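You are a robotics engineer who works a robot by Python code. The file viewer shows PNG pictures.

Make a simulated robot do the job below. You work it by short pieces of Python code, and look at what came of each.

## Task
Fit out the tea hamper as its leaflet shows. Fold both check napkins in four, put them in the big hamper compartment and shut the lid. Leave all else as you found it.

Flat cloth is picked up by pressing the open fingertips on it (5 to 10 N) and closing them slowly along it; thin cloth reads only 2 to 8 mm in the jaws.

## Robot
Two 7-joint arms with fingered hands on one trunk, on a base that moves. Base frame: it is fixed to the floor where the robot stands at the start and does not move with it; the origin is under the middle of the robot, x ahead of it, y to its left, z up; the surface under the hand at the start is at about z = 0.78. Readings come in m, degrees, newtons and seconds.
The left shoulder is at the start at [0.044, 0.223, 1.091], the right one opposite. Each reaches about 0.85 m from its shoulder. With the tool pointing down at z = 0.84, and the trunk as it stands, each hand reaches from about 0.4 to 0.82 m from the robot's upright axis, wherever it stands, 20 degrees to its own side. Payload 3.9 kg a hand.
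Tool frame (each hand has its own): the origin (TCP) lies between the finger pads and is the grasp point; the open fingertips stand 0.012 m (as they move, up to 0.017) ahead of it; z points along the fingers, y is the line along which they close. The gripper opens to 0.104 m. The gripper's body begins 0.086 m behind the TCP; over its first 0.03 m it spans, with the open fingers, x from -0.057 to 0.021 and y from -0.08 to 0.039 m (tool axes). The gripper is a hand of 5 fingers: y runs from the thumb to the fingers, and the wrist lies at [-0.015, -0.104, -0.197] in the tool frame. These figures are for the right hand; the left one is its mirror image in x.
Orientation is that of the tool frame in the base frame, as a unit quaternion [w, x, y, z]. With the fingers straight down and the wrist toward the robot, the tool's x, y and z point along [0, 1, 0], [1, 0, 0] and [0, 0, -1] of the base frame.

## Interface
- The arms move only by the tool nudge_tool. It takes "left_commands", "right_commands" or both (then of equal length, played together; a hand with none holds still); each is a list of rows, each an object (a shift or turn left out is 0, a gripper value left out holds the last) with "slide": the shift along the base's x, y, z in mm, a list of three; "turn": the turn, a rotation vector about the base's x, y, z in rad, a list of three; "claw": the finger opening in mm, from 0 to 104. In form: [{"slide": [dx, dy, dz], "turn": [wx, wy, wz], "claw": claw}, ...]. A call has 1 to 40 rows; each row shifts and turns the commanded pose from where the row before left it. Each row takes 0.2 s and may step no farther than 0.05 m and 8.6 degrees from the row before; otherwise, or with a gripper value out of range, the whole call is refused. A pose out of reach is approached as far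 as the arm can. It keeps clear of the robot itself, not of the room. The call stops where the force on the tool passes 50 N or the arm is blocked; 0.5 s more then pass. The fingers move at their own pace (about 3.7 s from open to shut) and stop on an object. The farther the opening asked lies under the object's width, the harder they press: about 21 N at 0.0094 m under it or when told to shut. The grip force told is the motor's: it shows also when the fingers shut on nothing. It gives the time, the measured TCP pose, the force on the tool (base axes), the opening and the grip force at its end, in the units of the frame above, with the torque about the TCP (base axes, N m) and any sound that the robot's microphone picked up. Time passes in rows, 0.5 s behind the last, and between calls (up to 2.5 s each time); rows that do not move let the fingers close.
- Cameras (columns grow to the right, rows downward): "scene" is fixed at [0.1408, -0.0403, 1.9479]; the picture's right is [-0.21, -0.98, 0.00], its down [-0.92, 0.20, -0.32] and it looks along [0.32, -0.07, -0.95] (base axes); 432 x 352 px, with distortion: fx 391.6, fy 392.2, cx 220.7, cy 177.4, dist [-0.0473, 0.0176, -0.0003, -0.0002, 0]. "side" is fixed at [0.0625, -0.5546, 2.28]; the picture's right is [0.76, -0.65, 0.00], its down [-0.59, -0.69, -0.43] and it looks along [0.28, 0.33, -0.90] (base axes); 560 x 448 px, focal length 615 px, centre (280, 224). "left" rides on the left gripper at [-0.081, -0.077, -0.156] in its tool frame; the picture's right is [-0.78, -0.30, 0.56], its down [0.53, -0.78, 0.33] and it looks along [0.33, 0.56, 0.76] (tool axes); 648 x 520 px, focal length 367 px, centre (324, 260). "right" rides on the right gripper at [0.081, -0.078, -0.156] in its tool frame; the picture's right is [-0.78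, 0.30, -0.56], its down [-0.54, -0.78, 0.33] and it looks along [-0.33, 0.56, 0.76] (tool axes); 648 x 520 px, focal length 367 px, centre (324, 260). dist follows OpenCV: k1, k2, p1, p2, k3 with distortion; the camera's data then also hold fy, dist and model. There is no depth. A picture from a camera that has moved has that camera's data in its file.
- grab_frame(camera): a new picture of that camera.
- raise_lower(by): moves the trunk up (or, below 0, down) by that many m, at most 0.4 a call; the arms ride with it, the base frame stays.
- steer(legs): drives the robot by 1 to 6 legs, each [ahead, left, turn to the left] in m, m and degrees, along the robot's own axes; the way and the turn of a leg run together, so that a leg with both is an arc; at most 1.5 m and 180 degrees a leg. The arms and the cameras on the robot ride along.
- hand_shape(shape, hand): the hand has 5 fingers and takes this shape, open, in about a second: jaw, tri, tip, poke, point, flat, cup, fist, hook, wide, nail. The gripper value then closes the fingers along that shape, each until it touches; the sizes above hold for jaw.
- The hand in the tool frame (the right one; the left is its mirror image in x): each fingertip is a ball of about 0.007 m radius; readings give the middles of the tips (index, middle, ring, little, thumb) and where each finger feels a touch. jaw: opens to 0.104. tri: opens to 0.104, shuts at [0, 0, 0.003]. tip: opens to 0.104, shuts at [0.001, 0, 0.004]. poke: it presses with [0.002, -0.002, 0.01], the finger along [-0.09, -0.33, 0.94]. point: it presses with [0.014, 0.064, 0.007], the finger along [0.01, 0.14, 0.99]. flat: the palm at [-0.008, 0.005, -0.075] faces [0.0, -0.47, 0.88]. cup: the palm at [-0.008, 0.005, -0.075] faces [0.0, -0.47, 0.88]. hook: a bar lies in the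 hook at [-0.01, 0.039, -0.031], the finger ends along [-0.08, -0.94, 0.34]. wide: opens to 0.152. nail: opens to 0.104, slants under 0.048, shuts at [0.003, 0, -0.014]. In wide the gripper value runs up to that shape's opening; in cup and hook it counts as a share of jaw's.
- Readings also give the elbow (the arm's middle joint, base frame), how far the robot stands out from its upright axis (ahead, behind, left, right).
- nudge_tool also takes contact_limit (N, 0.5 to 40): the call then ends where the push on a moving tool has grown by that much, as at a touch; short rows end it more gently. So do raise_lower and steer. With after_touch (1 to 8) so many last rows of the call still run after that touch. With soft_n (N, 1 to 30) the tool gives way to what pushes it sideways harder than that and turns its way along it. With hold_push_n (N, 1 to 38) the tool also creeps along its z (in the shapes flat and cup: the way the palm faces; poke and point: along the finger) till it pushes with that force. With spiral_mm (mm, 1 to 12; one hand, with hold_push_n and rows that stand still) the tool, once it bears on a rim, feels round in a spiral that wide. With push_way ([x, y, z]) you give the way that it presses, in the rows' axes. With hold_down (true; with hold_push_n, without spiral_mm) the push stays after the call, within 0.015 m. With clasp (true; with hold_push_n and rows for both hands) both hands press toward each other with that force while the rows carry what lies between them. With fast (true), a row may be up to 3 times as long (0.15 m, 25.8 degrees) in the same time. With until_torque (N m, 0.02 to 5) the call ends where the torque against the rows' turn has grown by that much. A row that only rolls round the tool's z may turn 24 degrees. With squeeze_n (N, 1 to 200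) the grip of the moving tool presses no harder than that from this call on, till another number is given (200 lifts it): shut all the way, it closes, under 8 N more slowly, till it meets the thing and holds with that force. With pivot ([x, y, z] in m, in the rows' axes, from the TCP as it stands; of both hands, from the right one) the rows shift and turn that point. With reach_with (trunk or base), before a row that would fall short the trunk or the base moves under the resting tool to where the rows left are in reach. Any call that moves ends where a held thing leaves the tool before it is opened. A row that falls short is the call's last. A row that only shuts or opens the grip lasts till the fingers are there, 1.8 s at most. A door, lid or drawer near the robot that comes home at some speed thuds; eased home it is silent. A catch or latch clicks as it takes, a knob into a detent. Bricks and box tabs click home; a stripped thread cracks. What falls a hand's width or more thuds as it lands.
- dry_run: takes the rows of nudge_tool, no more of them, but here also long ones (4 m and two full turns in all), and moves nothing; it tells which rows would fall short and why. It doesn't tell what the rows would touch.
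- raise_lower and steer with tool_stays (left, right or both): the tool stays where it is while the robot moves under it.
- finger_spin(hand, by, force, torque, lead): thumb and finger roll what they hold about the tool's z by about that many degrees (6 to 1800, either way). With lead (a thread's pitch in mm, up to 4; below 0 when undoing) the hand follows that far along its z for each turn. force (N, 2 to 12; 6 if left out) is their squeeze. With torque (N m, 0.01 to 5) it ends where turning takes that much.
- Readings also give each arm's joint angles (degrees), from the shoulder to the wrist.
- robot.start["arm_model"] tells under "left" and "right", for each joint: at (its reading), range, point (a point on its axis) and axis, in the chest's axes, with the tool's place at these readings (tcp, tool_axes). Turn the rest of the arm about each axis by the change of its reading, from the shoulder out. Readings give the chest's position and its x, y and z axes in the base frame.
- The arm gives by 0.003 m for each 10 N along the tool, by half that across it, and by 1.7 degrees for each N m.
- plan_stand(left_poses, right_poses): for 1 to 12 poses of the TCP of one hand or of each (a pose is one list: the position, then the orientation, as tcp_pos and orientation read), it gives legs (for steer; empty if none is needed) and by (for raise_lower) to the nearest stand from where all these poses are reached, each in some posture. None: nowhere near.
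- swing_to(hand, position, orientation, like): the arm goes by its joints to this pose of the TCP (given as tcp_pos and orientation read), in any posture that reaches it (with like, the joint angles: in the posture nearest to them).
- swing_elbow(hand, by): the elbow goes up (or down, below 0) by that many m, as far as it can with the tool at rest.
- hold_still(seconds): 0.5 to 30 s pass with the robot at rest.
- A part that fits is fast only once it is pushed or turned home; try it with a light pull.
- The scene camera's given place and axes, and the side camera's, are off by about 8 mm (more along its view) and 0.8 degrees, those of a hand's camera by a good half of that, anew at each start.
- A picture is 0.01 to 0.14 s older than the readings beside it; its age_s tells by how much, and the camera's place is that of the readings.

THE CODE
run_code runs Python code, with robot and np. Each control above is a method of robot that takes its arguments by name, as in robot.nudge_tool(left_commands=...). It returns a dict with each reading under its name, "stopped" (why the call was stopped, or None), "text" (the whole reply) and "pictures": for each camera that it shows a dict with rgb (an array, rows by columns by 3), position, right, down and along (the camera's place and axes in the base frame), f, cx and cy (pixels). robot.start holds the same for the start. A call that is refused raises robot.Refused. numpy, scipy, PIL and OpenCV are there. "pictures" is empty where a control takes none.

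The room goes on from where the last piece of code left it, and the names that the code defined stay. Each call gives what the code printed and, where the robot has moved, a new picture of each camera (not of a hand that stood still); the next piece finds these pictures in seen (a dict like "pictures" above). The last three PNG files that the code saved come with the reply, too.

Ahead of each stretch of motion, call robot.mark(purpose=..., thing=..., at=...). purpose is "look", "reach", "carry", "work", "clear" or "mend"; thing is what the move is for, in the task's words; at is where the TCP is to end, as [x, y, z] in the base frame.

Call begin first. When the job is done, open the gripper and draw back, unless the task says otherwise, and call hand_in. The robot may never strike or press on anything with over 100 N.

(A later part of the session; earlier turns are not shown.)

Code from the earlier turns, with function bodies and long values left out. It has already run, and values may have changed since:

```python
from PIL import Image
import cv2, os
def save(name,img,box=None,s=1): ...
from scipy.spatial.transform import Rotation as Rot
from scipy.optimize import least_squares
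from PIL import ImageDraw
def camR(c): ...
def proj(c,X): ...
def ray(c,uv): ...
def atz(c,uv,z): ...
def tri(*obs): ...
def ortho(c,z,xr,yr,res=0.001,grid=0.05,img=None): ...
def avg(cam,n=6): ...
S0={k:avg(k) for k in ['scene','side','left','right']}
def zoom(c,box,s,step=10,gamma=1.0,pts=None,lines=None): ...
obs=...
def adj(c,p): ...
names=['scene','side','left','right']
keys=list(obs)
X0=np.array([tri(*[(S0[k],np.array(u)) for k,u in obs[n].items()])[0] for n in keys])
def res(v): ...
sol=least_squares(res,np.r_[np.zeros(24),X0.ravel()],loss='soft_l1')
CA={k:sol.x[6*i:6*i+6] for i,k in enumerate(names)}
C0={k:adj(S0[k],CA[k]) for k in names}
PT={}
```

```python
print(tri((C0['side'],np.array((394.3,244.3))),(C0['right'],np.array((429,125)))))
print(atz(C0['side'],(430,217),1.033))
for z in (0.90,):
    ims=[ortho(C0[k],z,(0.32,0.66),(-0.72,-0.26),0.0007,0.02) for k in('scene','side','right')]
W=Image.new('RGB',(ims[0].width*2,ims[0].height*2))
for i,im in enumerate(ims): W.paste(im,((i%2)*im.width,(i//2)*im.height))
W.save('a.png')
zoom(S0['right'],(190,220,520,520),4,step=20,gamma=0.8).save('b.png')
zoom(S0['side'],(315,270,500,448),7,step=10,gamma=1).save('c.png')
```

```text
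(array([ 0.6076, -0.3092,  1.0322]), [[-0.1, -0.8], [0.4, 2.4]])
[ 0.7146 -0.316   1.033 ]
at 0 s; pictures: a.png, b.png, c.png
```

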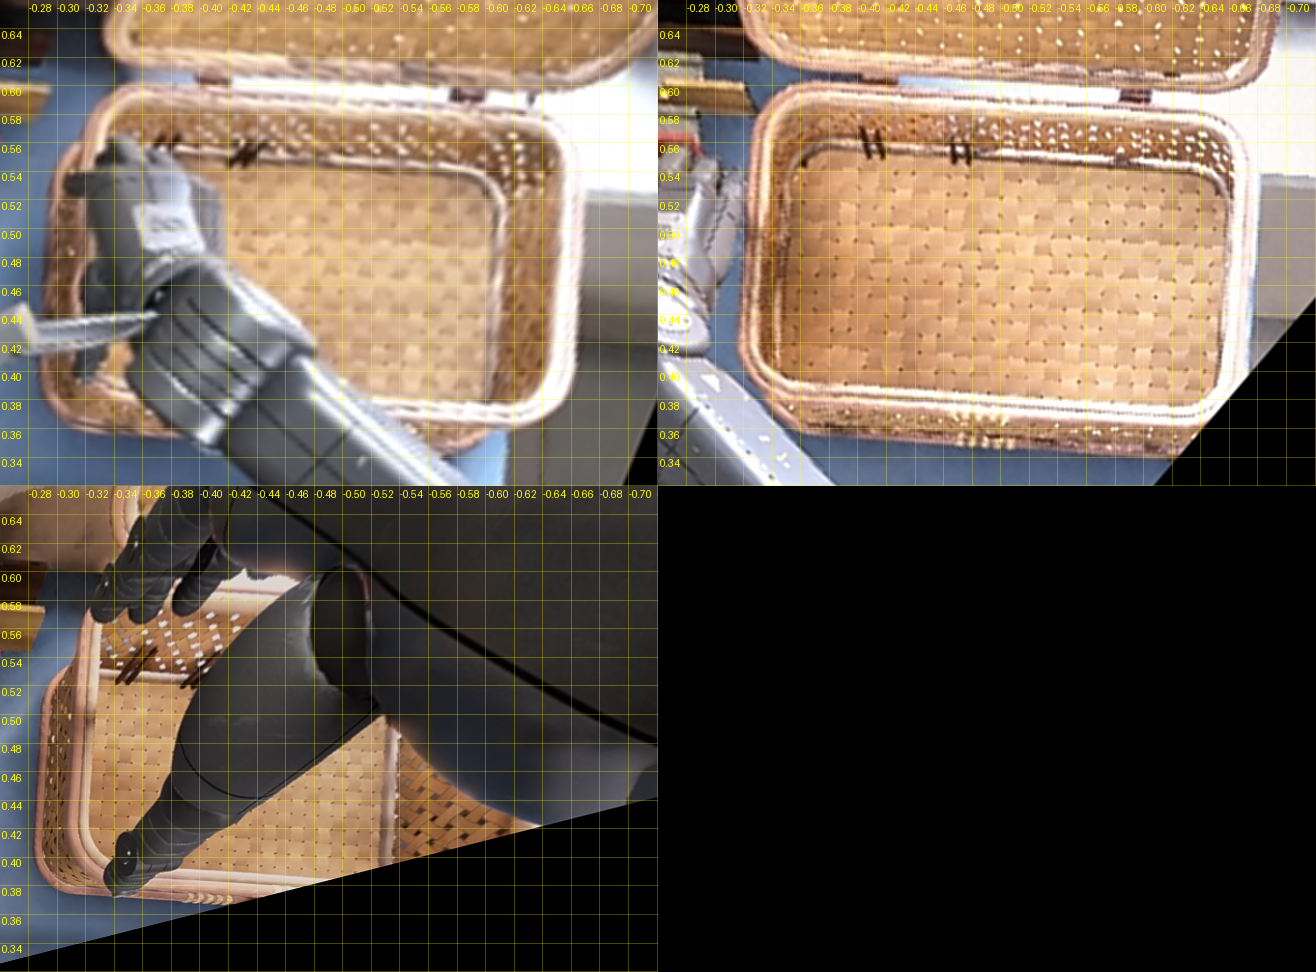

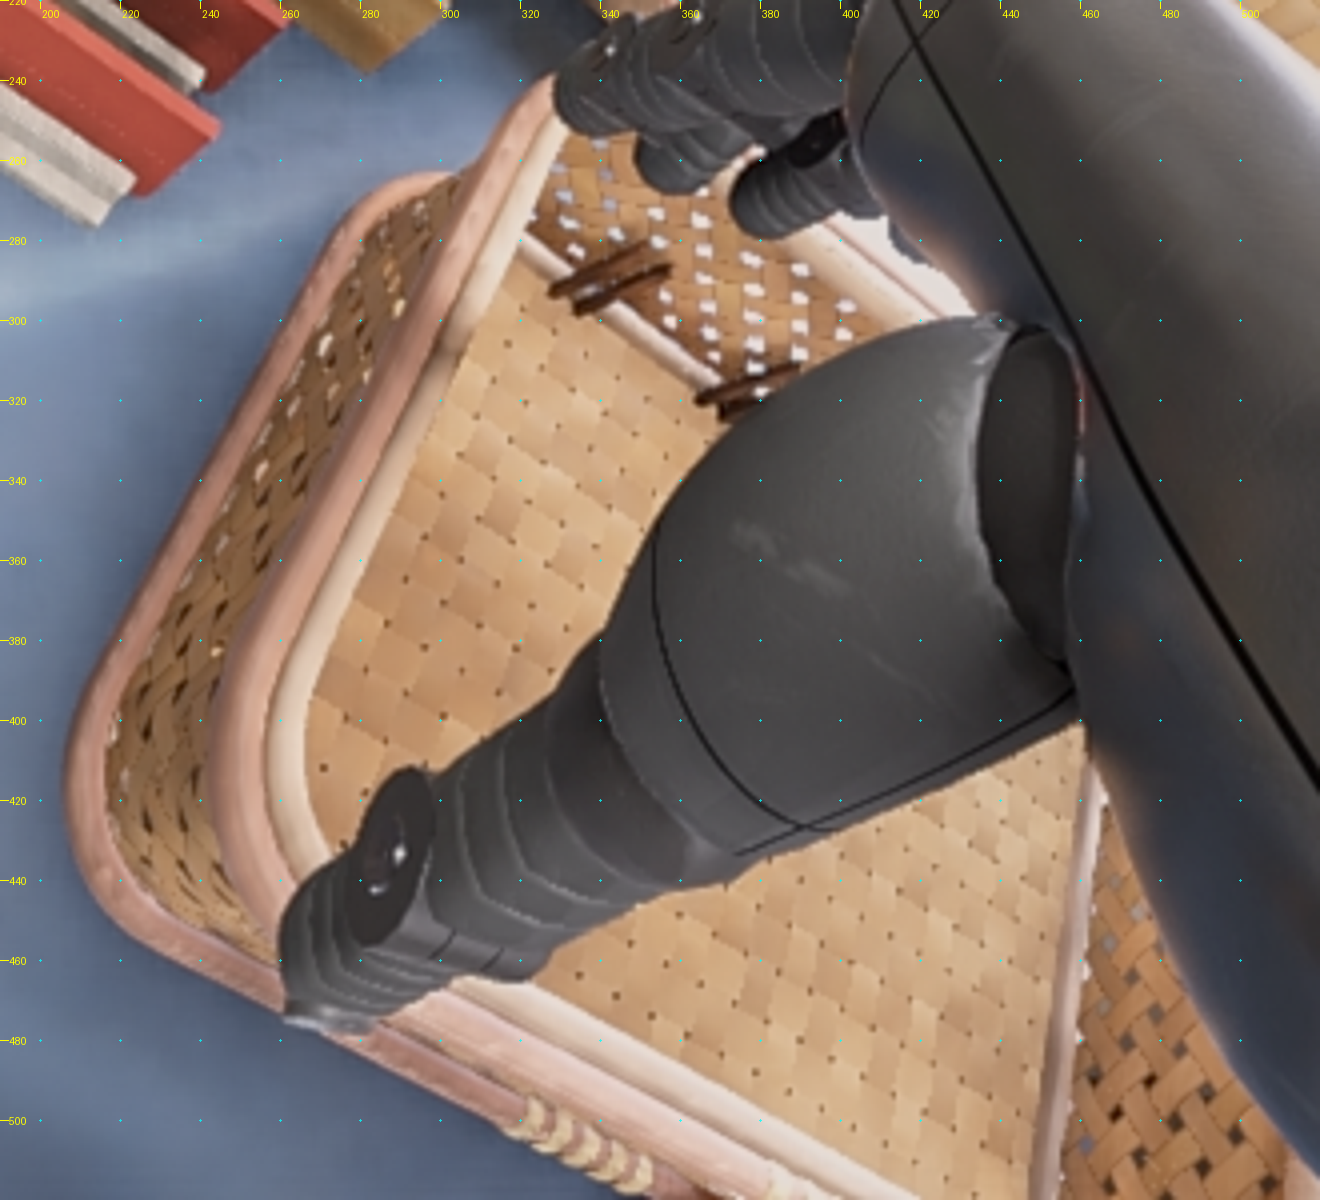

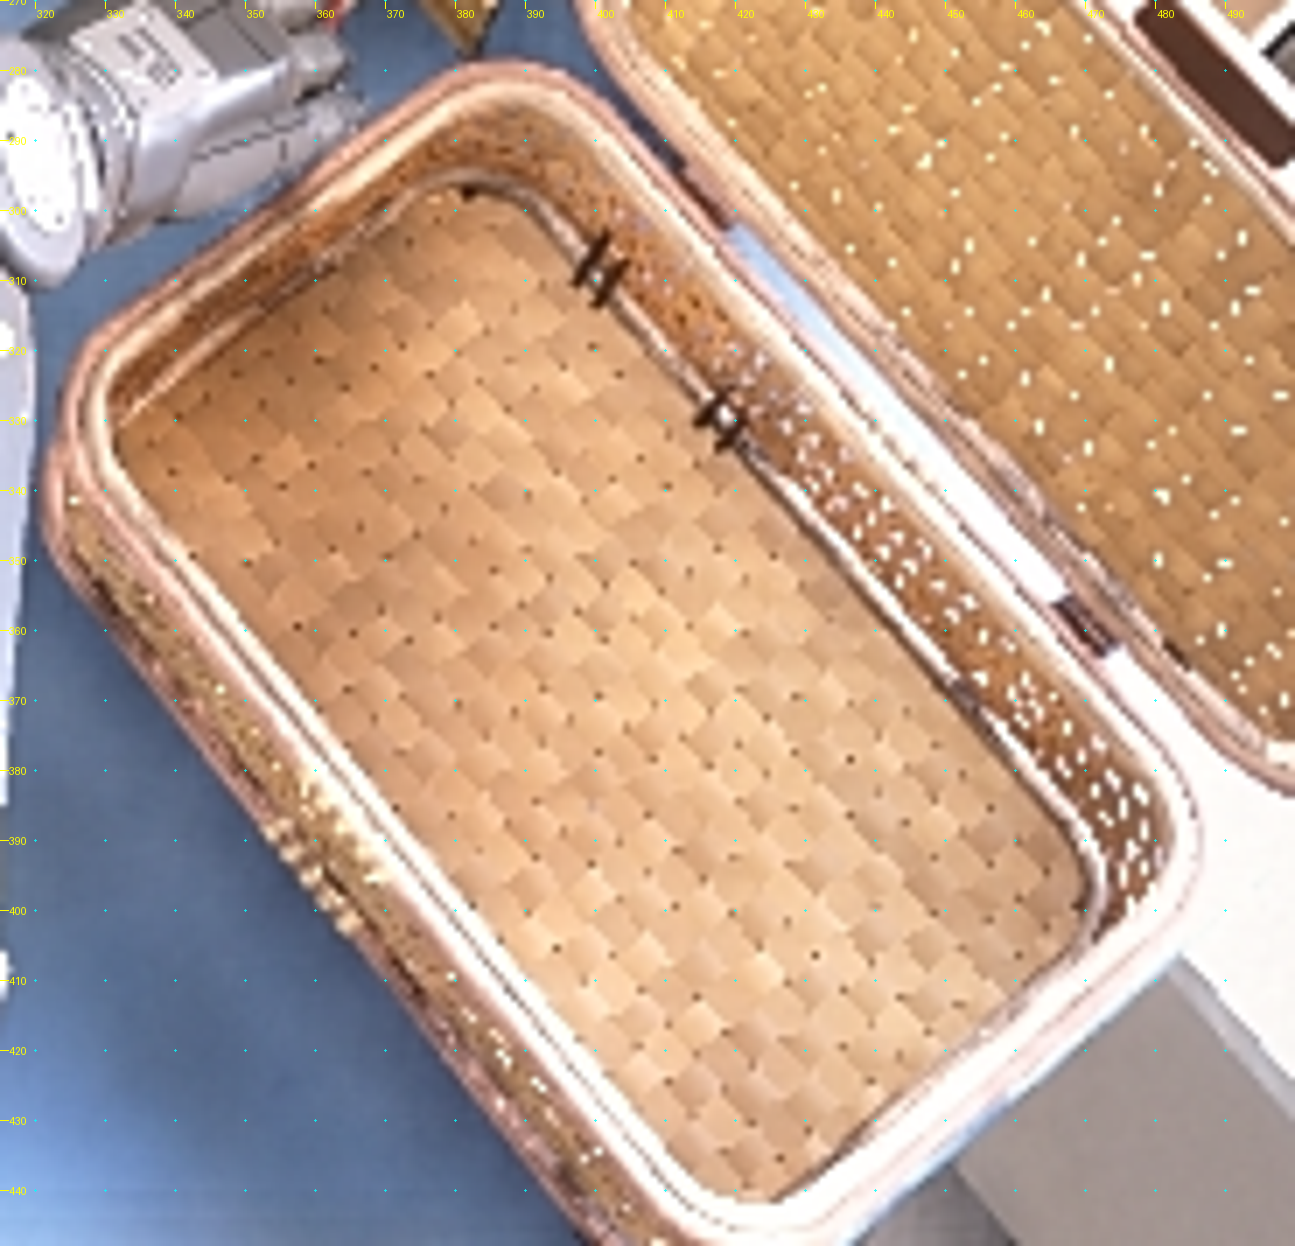

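```python
def q2R(q): return Rot.from_quat([q[1],q[2],q[3],q[0]]).as_matrix()
def R2q(R):
    q=Rot.from_matrix(R).as_quat(); return [q[3],q[0],q[1],q[2]]
st=robot.start
def toolcam(c,p,R):
    c=dict(c); c['position']=R.T@(np.array(c['position'])-p)
    for k in('right','down','along'): c[k]=R.T@np.array(c[k])
    return c
pR=np.array(st['right_tcp_pos']);RR=q2R(st['right_orientation'])
pL=np.array(st['left_tcp_pos']);RL=q2R(st['left_orientation'])
tc=toolcam(S0['right'],pR,RR); print(tc['position'],tc['right'],tc['down'],tc['along'])
tcl=toolcam(S0['left'],pL,RL); print(tcl['position'],tcl['right'],tcl['down'],tcl['along'])
def planeimg(c,o,a,b,ar,br,res=0.0003,grid=0.02,gamma=0.6):
    A,B=np.meshgrid(np.arange(ar[0],ar[1],res),np.arange(br[0],br[1],res))
    X=np.array(o)+A.ravel()[:,None]*np.array(a)+B.ravel()[:,None]*np.array(b)
    uv=proj(c,X).astype(np.float32)-0.5
    img=(255*(c['rgb']/255.)**gamma).astype(np.uint8)
    im=Image.fromarray(cv2.remap(img,uv[:,0].reshape(A.shape),uv[:,1].reshape(A.shape),cv2.INTER_CUBIC)); d=ImageDraw.Draw(im,'RGBA')
    if grid:
      for x in np.arange(np.ceil(ar[0]/grid-1e-6)*grid,ar[1],grid):
        r=(x-ar[0])/res; d.line([(r,0),(r,im.height)],fill=(255,255,0,70)); d.text((r+2,2),'%.3f'%x,fill=(255,255,0,255))
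      for y in np.arange(np.ceil(br[0]/grid-1e-6)*grid,br[1],grid):
        r=(y-br[0])/res; d.line([(0,r),(im.width,r)],fill=(255,255,0,70)); d.text((2,r+2),'%.3f'%y,fill=(255,255,0,255))
    return im
planeimg(tc,(0.003,0,0),(0,1,0),(0,0,1),(-0.12,0.1),(-0.16,0.03),0.0002).save('a.png')
planeimg(toolcam(C0['side'],pL,RL),(0.0,0,0),(0,1,0),(0,0,1),(-0.2,0.1),(-0.3,0.03),0.0004).save('b.png')
zoom(S0['right'],(230,170,648,520),3,step=20,gamma=0.6,pts=proj(tc,st['right_fingertips'])).save('c.png')
```

```text
[ 0.0814 -0.0776 -0.1557] [-0.7756  0.298  -0.5564] [-0.5358 -0.777   0.3307] [-0.3338  0.5546  0.7622]
[-0.0821 -0.0769 -0.1549] [-0.7761 -0.2956  0.5569] [ 0.5331 -0.7793  0.3294] [0.3367 0.5525 0.7625]
at 0 s; pictures: a.png, b.png, c.png
```

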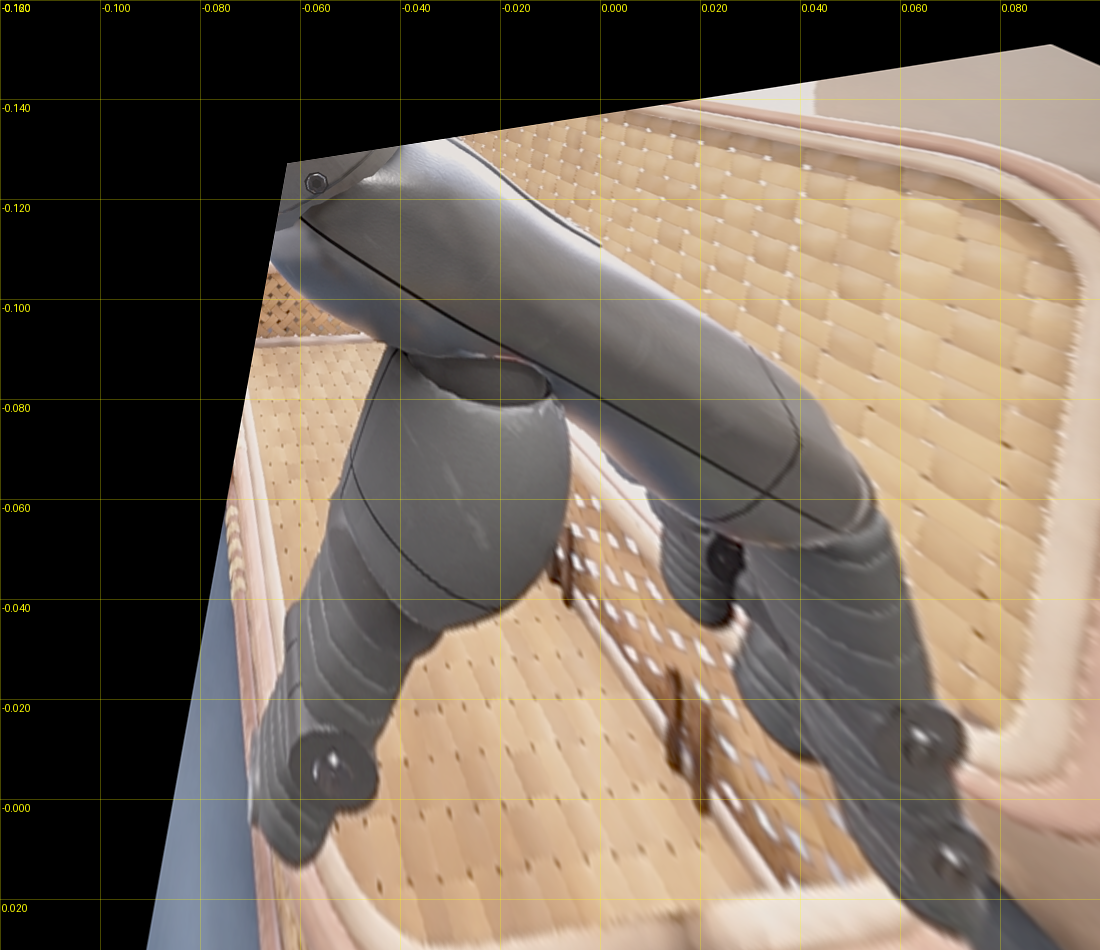

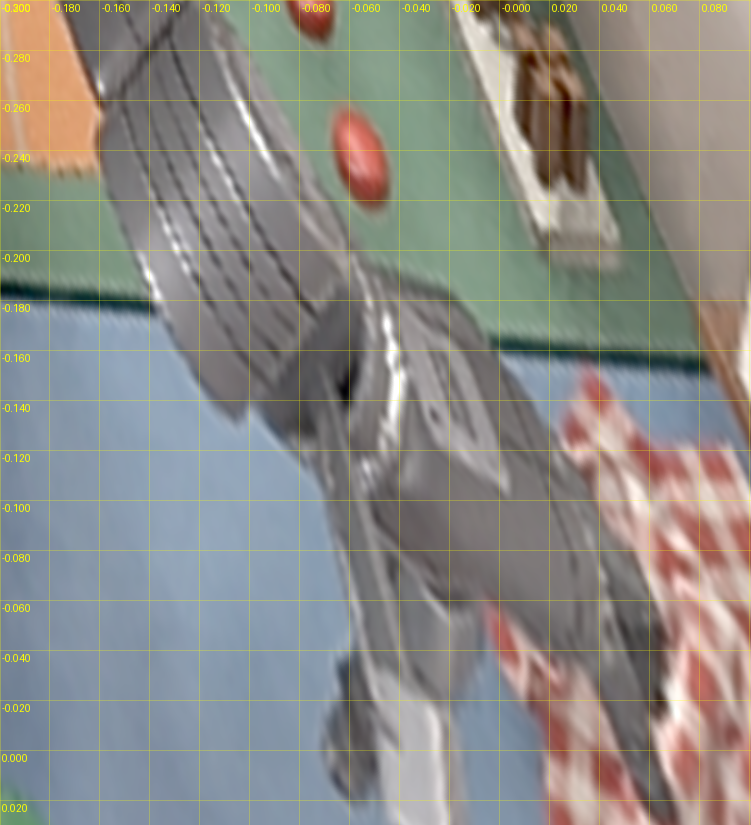

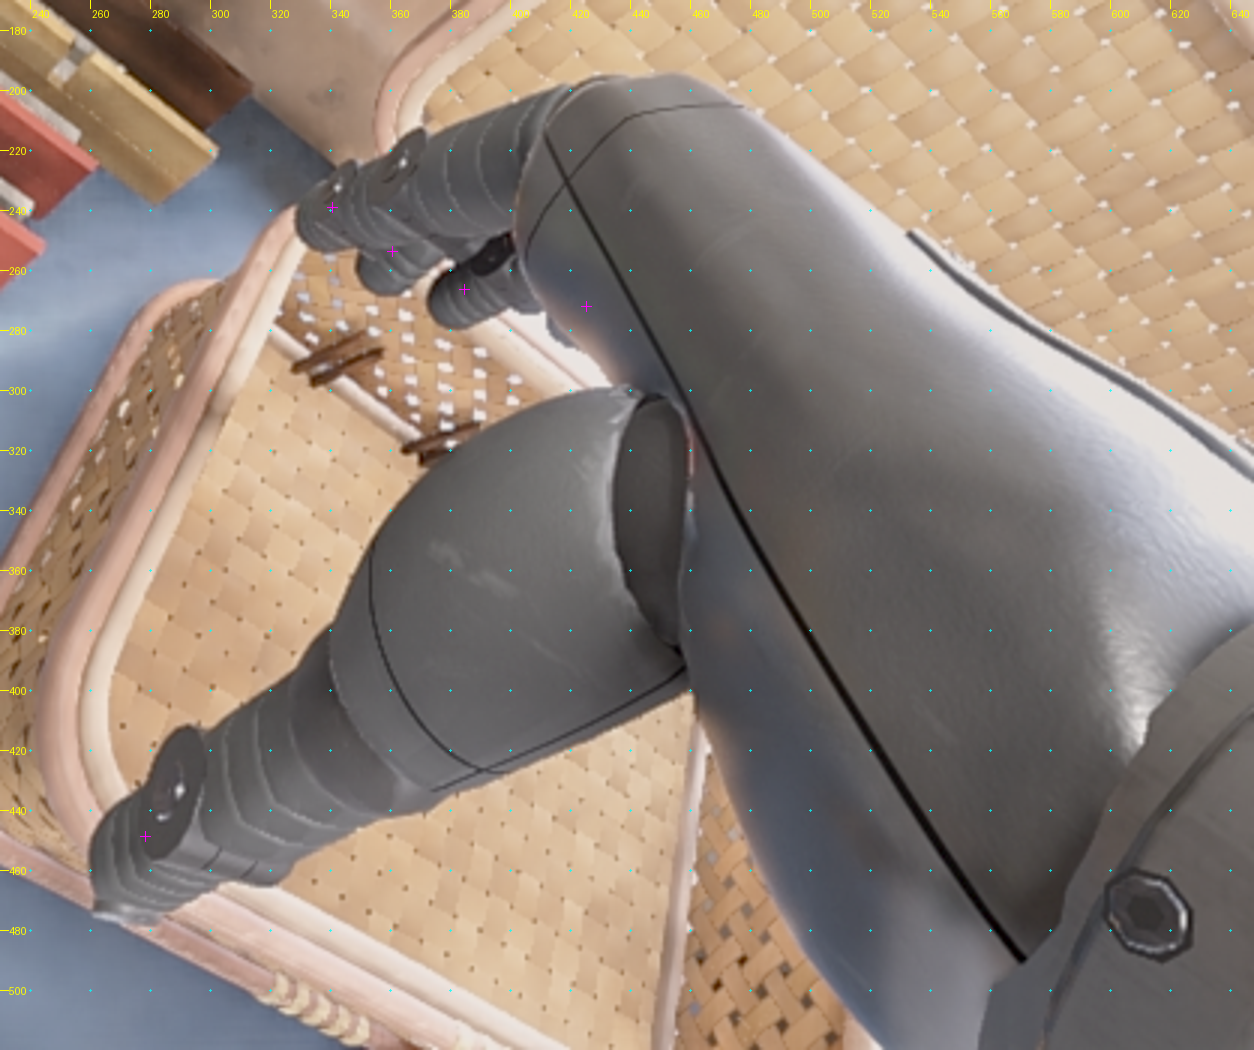

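```python
R0=np.array([[0,1,0],[1,0,0],[0,0,-1]],float).T
def Rz(a): return Rot.from_euler('z',a,degrees=True).as_matrix()
def Ry(a): return Rot.from_euler('y',a,degrees=True).as_matrix()
def Rx(a): return Rot.from_euler('x',a,degrees=True).as_matrix()
def ori(yaw=0,al=0,be=0): return Rz(yaw)@Rx(be)@Ry(-al)@R0
LAST=dict(robot.start)
def upd(r):
    for k,v in r.items():
        if k!='pictures': LAST[k]=v
    return r
def pose(h): return np.array(LAST[h+'_tcp_pos'],float),q2R(LAST[h+'_orientation'])
def mkrows(p,R,wps,step=0.03,rstep=7.0,smooth=True):
    # wps: list of dict(p,R,claw,step,n)
    Ps=[np.array(p,float)];Rs=[R];cl=[None]
    for w in wps:
        p1=np.array(w.get('p',Ps[-1]),float);R1=w.get('R',Rs[-1]); p0=Ps[-1];Ra=Rs[-1]
        rv=Rot.from_matrix(R1@Ra.T).as_rotvec()
        n=w.get('n') or max(1,int(np.ceil(max(np.linalg.norm(p1-p0)/w.get('step',step),np.degrees(np.linalg.norm(rv))/w.get('rstep',rstep))-1e-6)))
        for i in range(1,n+1):
            Ps.append(p0+(p1-p0)*i/n);Rs.append(Rot.from_rotvec(rv*i/n).as_matrix()@Ra);cl.append(w.get('claw') if i==1 else None)
    rows=[]
    for i in range(1,len(Ps)):
        r={'slide':[float(x) for x in (Ps[i]-Ps[i-1])*1000],'turn':[float(x) for x in Rot.from_matrix(Rs[i]@Rs[i-1].T).as_rotvec()]}
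        if cl[i] is not None: r['claw']=float(cl[i])
        rows.append(r)
    return rows
def show(r,hs=('left','right')):
    print('t',r.get('clock'),'stopped:',r.get('stopped'))
    for h in hs:
        if h+'_tcp_pos' in r:
            R=q2R(r[h+'_orientation'])
            print(h,np.array(r[h+'_tcp_pos']),'y',R[:,1].round(3),'z',R[:,2].round(3),'F',r.get(h+'_wrist_force'),'M',r.get(h+'_moment'),'w',r.get(h+'_width'),'g',r.get(h+'_grasp_force'),'q',r.get(h+'_joint angles'),'el',r.get(h+'_elbow'))
    known={'stopped','text','pictures','clock','trunk travel left (down, up)','robot x, y, heading','stands out','chest position','chest axes'}
    for k,v in r.items():
        if k not in known and not any(k==h+s for h in('left','right') for s in('_tcp_pos','_orientation','_wrist_force','_moment','_width','_grasp_force','_shape','_fingertips','_joint angles','_elbow')): print('  ',k,':',v)
def go(h,wps,step=0.03,rstep=7.0,quiet=False,**kw):
    rows=mkrows(*pose(h),wps,step,rstep)
    r=upd(robot.nudge_tool(**{h+'_commands':rows},**kw))
    if not quiet: show(r,(h,))
    return r
def dry(h,wps,step=0.2,rstep=30):
    rows=mkrows(*pose(h),wps,step,rstep)
    r=robot.dry_run(**{h+'_commands':rows}); print(len(rows),r['text']); return r
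Y0=-3.9
dry('right',[dict(p=(0.58,-0.214,0.93),R=ori(Y0,25)),dict(p=(0.671,-0.214,0.865),R=ori(Y0,20)),dict(p=(0.671,-0.214,0.826),R=ori(Y0,10)),dict(p=(0.66,-0.214,0.89),R=ori(Y0,25)),dict(p=(0.52,-0.214,0.93),R=ori(Y0,10)),dict(p=(0.47,-0.3,0.97),R=ori(45,0)),dict(p=(0.487,-0.47,0.96),R=ori(90+Y0,0)),dict(p=(0.487,-0.47,0.826),R=ori(90+Y0,0))])
```

```text
10 right hand would fall short: row 3 (row 3: joint 1, 2 at its end (1 is at the shoulder); short by 0.019 m and 5.0 degrees; another posture of the arm reaches the last pose; with reach_with the robot looks for a place from which the rows are in reach)
right fingertips at the last pose, as now bent (base frame): [[0.484, -0.411, 0.824], [0.501, -0.411, 0.824], [0.518, -0.412, 0.828], [0.533, -0.415, 0.847], [0.482, -0.528, 0.825]]
at 0 s; pictures: scene, side
```

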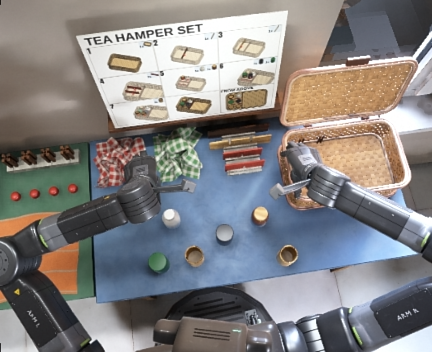

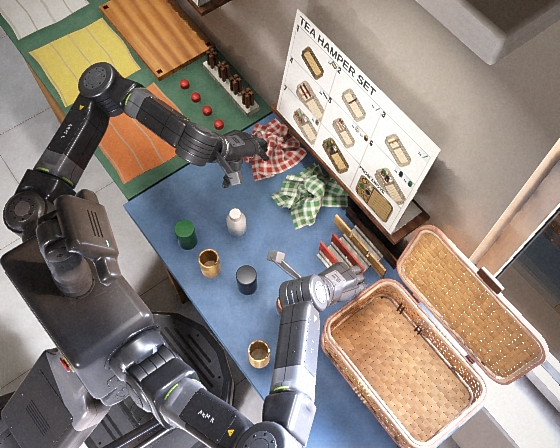

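```python
AM=robot.start['arm_model']
def chest():
    return np.array(LAST['chest position'],float),np.array(LAST['chest axes'],float).T
def fk(h,q,ch=None):
    m=AM[h]; R=np.eye(3);t=np.zeros(3); pts=[]
    for i in range(7):
        a=np.array(m['axis'][i]);a=a/np.linalg.norm(a);p=np.array(m['point'][i])
        pts.append(R@p+t)
        Ri=Rot.from_rotvec(a*np.radians(q[i]-m['at'][i])).as_matrix()
        t=t+R@(p-Ri@p); R=R@Ri
    cp,cR=ch or chest()
    return cp+cR@(R@np.array(m['tcp'])+t), cR@R@np.array(m['tool_axes']).T, np.array(pts)@cR.T+cp
print(fk('right',LAST['right_joint angles']))
rng=np.random.default_rng(0)
def ik(h,p,R,q0,w=0.002,ch=None):
    lim=np.array(AM[h]['range'])
    def f(q):
        pp,RRr,_=fk(h,q,ch)
        U,_,Vt=np.linalg.svd(RRr)
        return np.r_[(pp-p)*100,Rot.from_matrix(R@(U@Vt).T).as_rotvec()*20,(q-q0)*w]
    s=least_squares(f,np.clip(q0,lim[:,0]+1,lim[:,1]-1),bounds=(lim[:,0],lim[:,1]))
    return s.x,np.linalg.norm(s.fun[:6])
def postures(h,p,R,n=14,ch=None):
    lim=np.array(AM[h]['range']);out=[]
    for i in range(n):
        q,e=ik(h,np.array(p),R,rng.uniform(lim[:,0],lim[:,1]),0.0005,ch)
        if e<0.05: out.append(q)
    out.sort(key=lambda q:q[0])
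    for q in out: print(q.round(0),'elbow',fk(h,q,ch)[2][3].round(2),'margin',np.minimum(q-lim[:,0],lim[:,1]-q).min().round(0))
print('dark grasp');postures('right',(0.671,-0.214,0.826),ori(Y0,10),24)
print('dark place');postures('right',(0.487,-0.47,0.826),ori(90+Y0,0),24)
```

```text
(array([ 0.44  , -0.2883,  1.0028]), array([[ 0.0009,  0.9999, -0.0005],
       [ 1.    , -0.001 ,  0.0011],
       [ 0.001 , -0.0005, -1.    ]]), array([[ 0.0436, -0.1536,  1.0909],
       [ 0.0436, -0.2231,  1.0908],
       [ 0.0567, -0.3039,  1.1452],
       [ 0.107 , -0.4883,  1.2734],
       [ 0.1894, -0.4366,  1.2565],
       [ 0.3356, -0.3034,  1.2001],
       [ 0.3687, -0.3034,  1.1561]]))
dark grasp
[ 47.  -1.   0.  83.  -3. -76.   3.] elbow [ 0.27 -0.22  0.85] margin 22.0
[ 47.  -4.   4.  83.  -7. -76.  -1.] elbow [ 0.27 -0.2   0.85] margin 19.0
[  52.   21.  -29.   83. -164.   74. -152.] elbow [ 0.28 -0.33  0.89] margin 0.0
[ 53. -23.  30.  83. -23. -71. -22.] elbow [ 0.28 -0.1   0.89] margin 0.0
[ 53.  22. -31.  83.  17. -73.  30.] elbow [ 0.28 -0.34  0.89] margin 42.0
[ 66.  34. -57.  83.  30. -66.  47.] elbow [ 0.29 -0.39  0.96] margin 49.0
[  69.   36.  -61.   83. -148.   65. -130.] elbow [ 0.29 -0.4   0.97] margin 16.0
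[  92.   39.  -99.   83. -136.   52. -111.] elbow [ 0.31 -0.41  1.07] margin 28.0
[  98.   38. -109.   83. -134.   48. -106.] elbow [ 0.31 -0.41  1.09] margin 30.0
[ 118.   25. -144.   83.   52.  -31.   96.] elbow [ 0.33 -0.35  1.18] margin 3.0
[ 119.   24. -147.   83.   52.  -30.   99.] elbow [ 0.33 -0.35  1.19] margin 0.0
dark place
[ -66.  122.   40.   55.  157.  -77. -111.] elbow [ 0.22 -0.49  1.13] margin 0.0
[-66. 122.  39.  55. -23.  77.  69.] elbow [ 0.22 -0.49  1.13] margin 0.0
[-66. 122.  39.  55. -23.  77.  69.] elbow [ 0.22 -0.49  1.13] margin 0.0
[-60. 147. -19.  55.  36.  80.  41.] elbow [ 0.3  -0.41  1.18] margin 0.0
[  54.   45.   -4.   55. -107.  115.   86.] elbow [ 0.23 -0.45  0.95] margin 0.0
[ 68.  61. -52.  55. 109. -96. -94.] elbow [ 0.2  -0.5   1.02] margin 19.0
[ 68.  61. -52.  55. 109. -96. -94.] elbow [ 0.2  -0.5   1.02] margin 19.0
[ 90.  64. -94.  55. -50.  85.  80.] elbow [ 0.2  -0.51  1.07] margin 30.0
[ 92.  11.  98.  55. 107. 115.  30.] elbow [ 0.36 -0.31  1.06] margin 0.0
[  95.   64. -102.   55.  134.  -84. -101.] elbow [ 0.21 -0.51  1.08] margin 30.0
[102.  14. 115.  55.  87. 105.  28.] elbow [ 0.36 -0.32  1.11] margin 10.0
[111.  20. 133.  55.  68.  94.  30.] elbow [ 0.34 -0.35  1.15] margin 14.0
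[111.  20. 133.  55.  67.  94.  31.] elbow [ 0.34 -0.35  1.15] margin 14.0
[116.  26. 147.  55.  52.  86.  35.] elbow [ 0.32 -0.38  1.17] margin 0.0
at 0 s; pictures: none, as the robot has not moved
```

```python
q0=np.array(LAST['right_joint angles'])
for tgt,al in [((0.55,-0.214,0.94),22)]:
  for seed in ([85,45,-80,105,50,-60,60],[70,45,-65,105,40,-60,50],[70,65,-65,105,60,-60,50]):
    q1,e=ik('right',np.array(tgt),ori(Y0,al),np.array(seed,float));print(q1.round(0),e)
    for s in np.linspace(0,1,7):
        p,R,pts=fk('right',q0+(q1-q0)*s); print('  ',p.round(3),R[:,2].round(2),'el',pts[3].round(2))
```

```text
[ 86.  56. -78. 123.  30. -76.  75.] 0.0007682414941686371
   [ 0.44  -0.288  1.003] [-0.  0. -1.] el [ 0.11 -0.49  1.27]
   [ 0.439 -0.37   0.997] [ 0.08  0.03 -1.  ] el [ 0.06 -0.52  1.22]
   [ 0.439 -0.407  0.967] [ 0.13  0.08 -0.99] el [ 0.04 -0.54  1.16]
   [ 0.456 -0.397  0.932] [ 0.16  0.12 -0.98] el [ 0.06 -0.55  1.09]
   [ 0.487 -0.351  0.911] [ 0.19  0.13 -0.97] el [ 0.11 -0.54  1.05]
   [ 0.521 -0.284  0.914] [ 0.25  0.08 -0.96] el [ 0.17 -0.52  1.04]
   [ 0.55  -0.214  0.94 ] [ 0.37 -0.03 -0.93] el [ 0.24 -0.48  1.06]
[ 71.  53. -61. 123.  27. -81.  66.] 0.0006691746397657389
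   [ 0.44  -0.288  1.003] [-0.  0. -1.] el [ 0.11 -0.49  1.27]
   [ 0.441 -0.366  0.997] [ 0.08  0.01 -1.  ] el [ 0.06 -0.52  1.22]
   [ 0.442 -0.404  0.969] [ 0.13  0.04 -0.99] el [ 0.05 -0.55  1.15]
   [ 0.458 -0.4    0.935] [ 0.16  0.07 -0.99] el [ 0.07 -0.55  1.09]
   [ 0.487 -0.359  0.913] [ 0.2   0.07 -0.98] el [ 0.11 -0.54  1.04]
   [ 0.521 -0.294  0.914] [ 0.26  0.04 -0.96] el [ 0.17 -0.51  1.01]
   [ 0.55  -0.214  0.94 ] [ 0.37 -0.03 -0.93] el [ 0.24 -0.48  1.01]
[ 74.  54. -65. 123.  28. -79.  68.] 0.0010588724016299847
   [ 0.44  -0.288  1.003] [-0.  0. -1.] el [ 0.11 -0.49  1.27]
   [ 0.44  -0.367  0.997] [ 0.08  0.01 -1.  ] el [ 0.06 -0.52  1.22]
   [ 0.442 -0.404  0.969] [ 0.13  0.05 -0.99] el [ 0.05 -0.54  1.15]
   [ 0.457 -0.399  0.935] [ 0.16  0.08 -0.98] el [ 0.06 -0.55  1.09]
   [ 0.487 -0.358  0.913] [ 0.19  0.08 -0.98] el [ 0.11 -0.54  1.04]
   [ 0.521 -0.292  0.914] [ 0.26  0.05 -0.96] el [ 0.17 -0.52  1.01]
   [ 0.55  -0.214  0.94 ] [ 0.37 -0.03 -0.93] el [ 0.24 -0.48  1.02]
at 0 s; pictures: none, as the robot has not moved
```

```python
tgt=np.array((0.50,-0.214,1.01));Rt=ori(Y0,22)
q1,e=ik('right',tgt,Rt,np.array([85,55,-75,125,35,-70,70.]));print(q1.round(0),e)
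zs=[]
for s in np.linspace(0,1,7):
    p,R,pts=fk('right',q0+(q1-q0)*s); print('  ',p.round(3),R[:,2].round(2),'el',pts[3].round(2)); zs.append(p[2])
if e<0.05 and min(zs)>0.955:
    robot.mark(purpose='reach',thing='dark divider',at=[0.671,-0.214,0.826])
    r=upd(robot.hand_shape(shape='tri',hand='right')); print(r['text'])
    r=upd(robot.swing_to(hand='right',position=tgt.tolist(),orientation=R2q(Rt),like=q1.tolist())); show(r)
```

```text
[ 93.  59. -71. 132.  42. -86.  73.] 0.00033879663539274844
   [ 0.44  -0.288  1.003] [-0.  0. -1.] el [ 0.11 -0.49  1.27]
   [ 0.43  -0.36   1.004] [ 0.07  0.03 -1.  ] el [ 0.06 -0.52  1.23]
   [ 0.425 -0.388  0.986] [ 0.12  0.08 -0.99] el [ 0.04 -0.54  1.16]
   [ 0.435 -0.375  0.966] [ 0.15  0.12 -0.98] el [ 0.06 -0.55  1.1 ]
   [ 0.458 -0.331  0.96 ] [ 0.19  0.13 -0.97] el [ 0.1  -0.54  1.06]
   [ 0.483 -0.273  0.976] [ 0.26  0.08 -0.96] el [ 0.17 -0.53  1.06]
   [ 0.5   -0.214  1.01 ] [ 0.37 -0.03 -0.93] el [ 0.23 -0.49  1.08]
clock: 0.9
left_tcp_pos: [0.4864, 0.0584, 1.0143]
left_orientation: [-0.002, 0.708, 0.706, 0.0]
left_wrist_force: [0.0, 0.0, 0.5]
left_moment: [-0.01, 0.03, -0.01]
left_width: 0.1037
left_grasp_force: 0.1
left_shape: jaw
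left_fingertips: [[-0.0054, 0.058, 0.003], [0.0109, 0.0584, 0.0038], [0.0278, 0.0601, -0.0004], [0.0424, 0.0565, -0.0189], [-0.0001, -0.0599, 0.0017]]
left_joint angles: [105.5, 29.0, -77.1, 111.4, 66.7, -97.4, 77.9]
left_elbow: [0.335, 0.365, 1.14]
right_tcp_pos: [0.4417, -0.2891, 1.0011]
right_orientation: [-0.002, 0.708, 0.707, 0.001]
right_wrist_force: [0.0, 0.1, 0.0]
right_moment: [-0.01, 0.01, -0.01]
right_width: 0.1021
right_grasp_force: 0.0
right_shape: tri
right_fingertips: [[0.009, 0.0577, 0.0041], [-0.0089, 0.0593, 0.0035], [-0.0247, -0.0075, -0.0502], [-0.037, -0.0085, -0.0548], [0.0007, -0.0592, 0.0016]]
right_joint angles: [-7.1, 124.7, 20.8, 126.0, 88.3, -49.6, 58.2]
right_elbow: [0.108, -0.488, 1.273]
trunk travel left (down, up): [-0.211, 0.18]
robot x, y, heading: [-0.0006, -0.0012, -0.1]
stands out: [0.56, 0.41, 0.43, 0.57]
chest position: [0.0051, -0.0011, 1.0949]
chest axes: [[0.993, 0.0001, -0.1179], [0.0, 1.0, 0.001], [0.1179, -0.001, 0.993]]
t 4.8 stopped: None
left [0.4862 0.0585 1.0144] y [ 1.    -0.003 -0.003] z [-0.003  0.003 -1.   ] F [-0.4, 0.0, 0.5] M [0.01, -0.03, 0.01] w 0.1037 g 0.1 q [105.5, 29.0, -77.1, 111.5, 66.7, -97.4, 78.0] el [0.335, 0.365, 1.141]
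right [ 0.5014 -0.2151  1.0092] y [ 0.926 -0.063  0.372] z [ 0.371 -0.03  -0.928] F [-0.3, 0.3, -0.6] M [-0.03, -0.11, -0.05] w 0.1021 g 0.0 q [89.8, 58.5, -67.7, 132.3, 41.4, -87.7, 71.4] el [0.23, -0.493, 1.076]
at 5 s; pictures: scene, right, side
```

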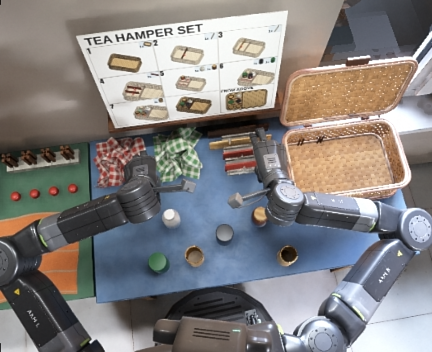

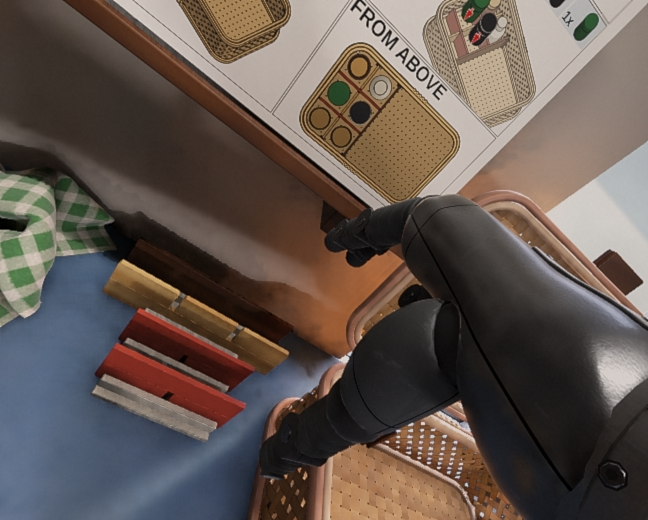

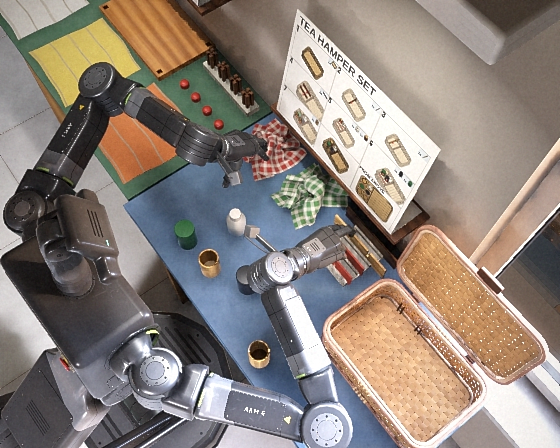

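```python
S1={k:avg(k,4) for k in ['scene','side','right']}
POSE1=pose('right')
# rectify leaflet
a=PT['lfBR']-PT['lfBL'];b=PT['lfBL']-PT['lfTL'];a/=np.linalg.norm(a);b/=np.linalg.norm(b)
planeimg(adj(S1['right'],CA['right']),PT['lfTL'],a,b,(0.15,0.43),(0.10,0.31),0.0002,grid=0,gamma=0.8).save('a.png')
zoom(S1['right'],(80,220,310,450),5.5,step=20,gamma=0.6).save('b.png')
zoom(S1['scene'],(265,110,432,225),8,gamma=1.0).save('c.png')
```

```text
at 5 s; pictures: a.png, b.png, c.png
```

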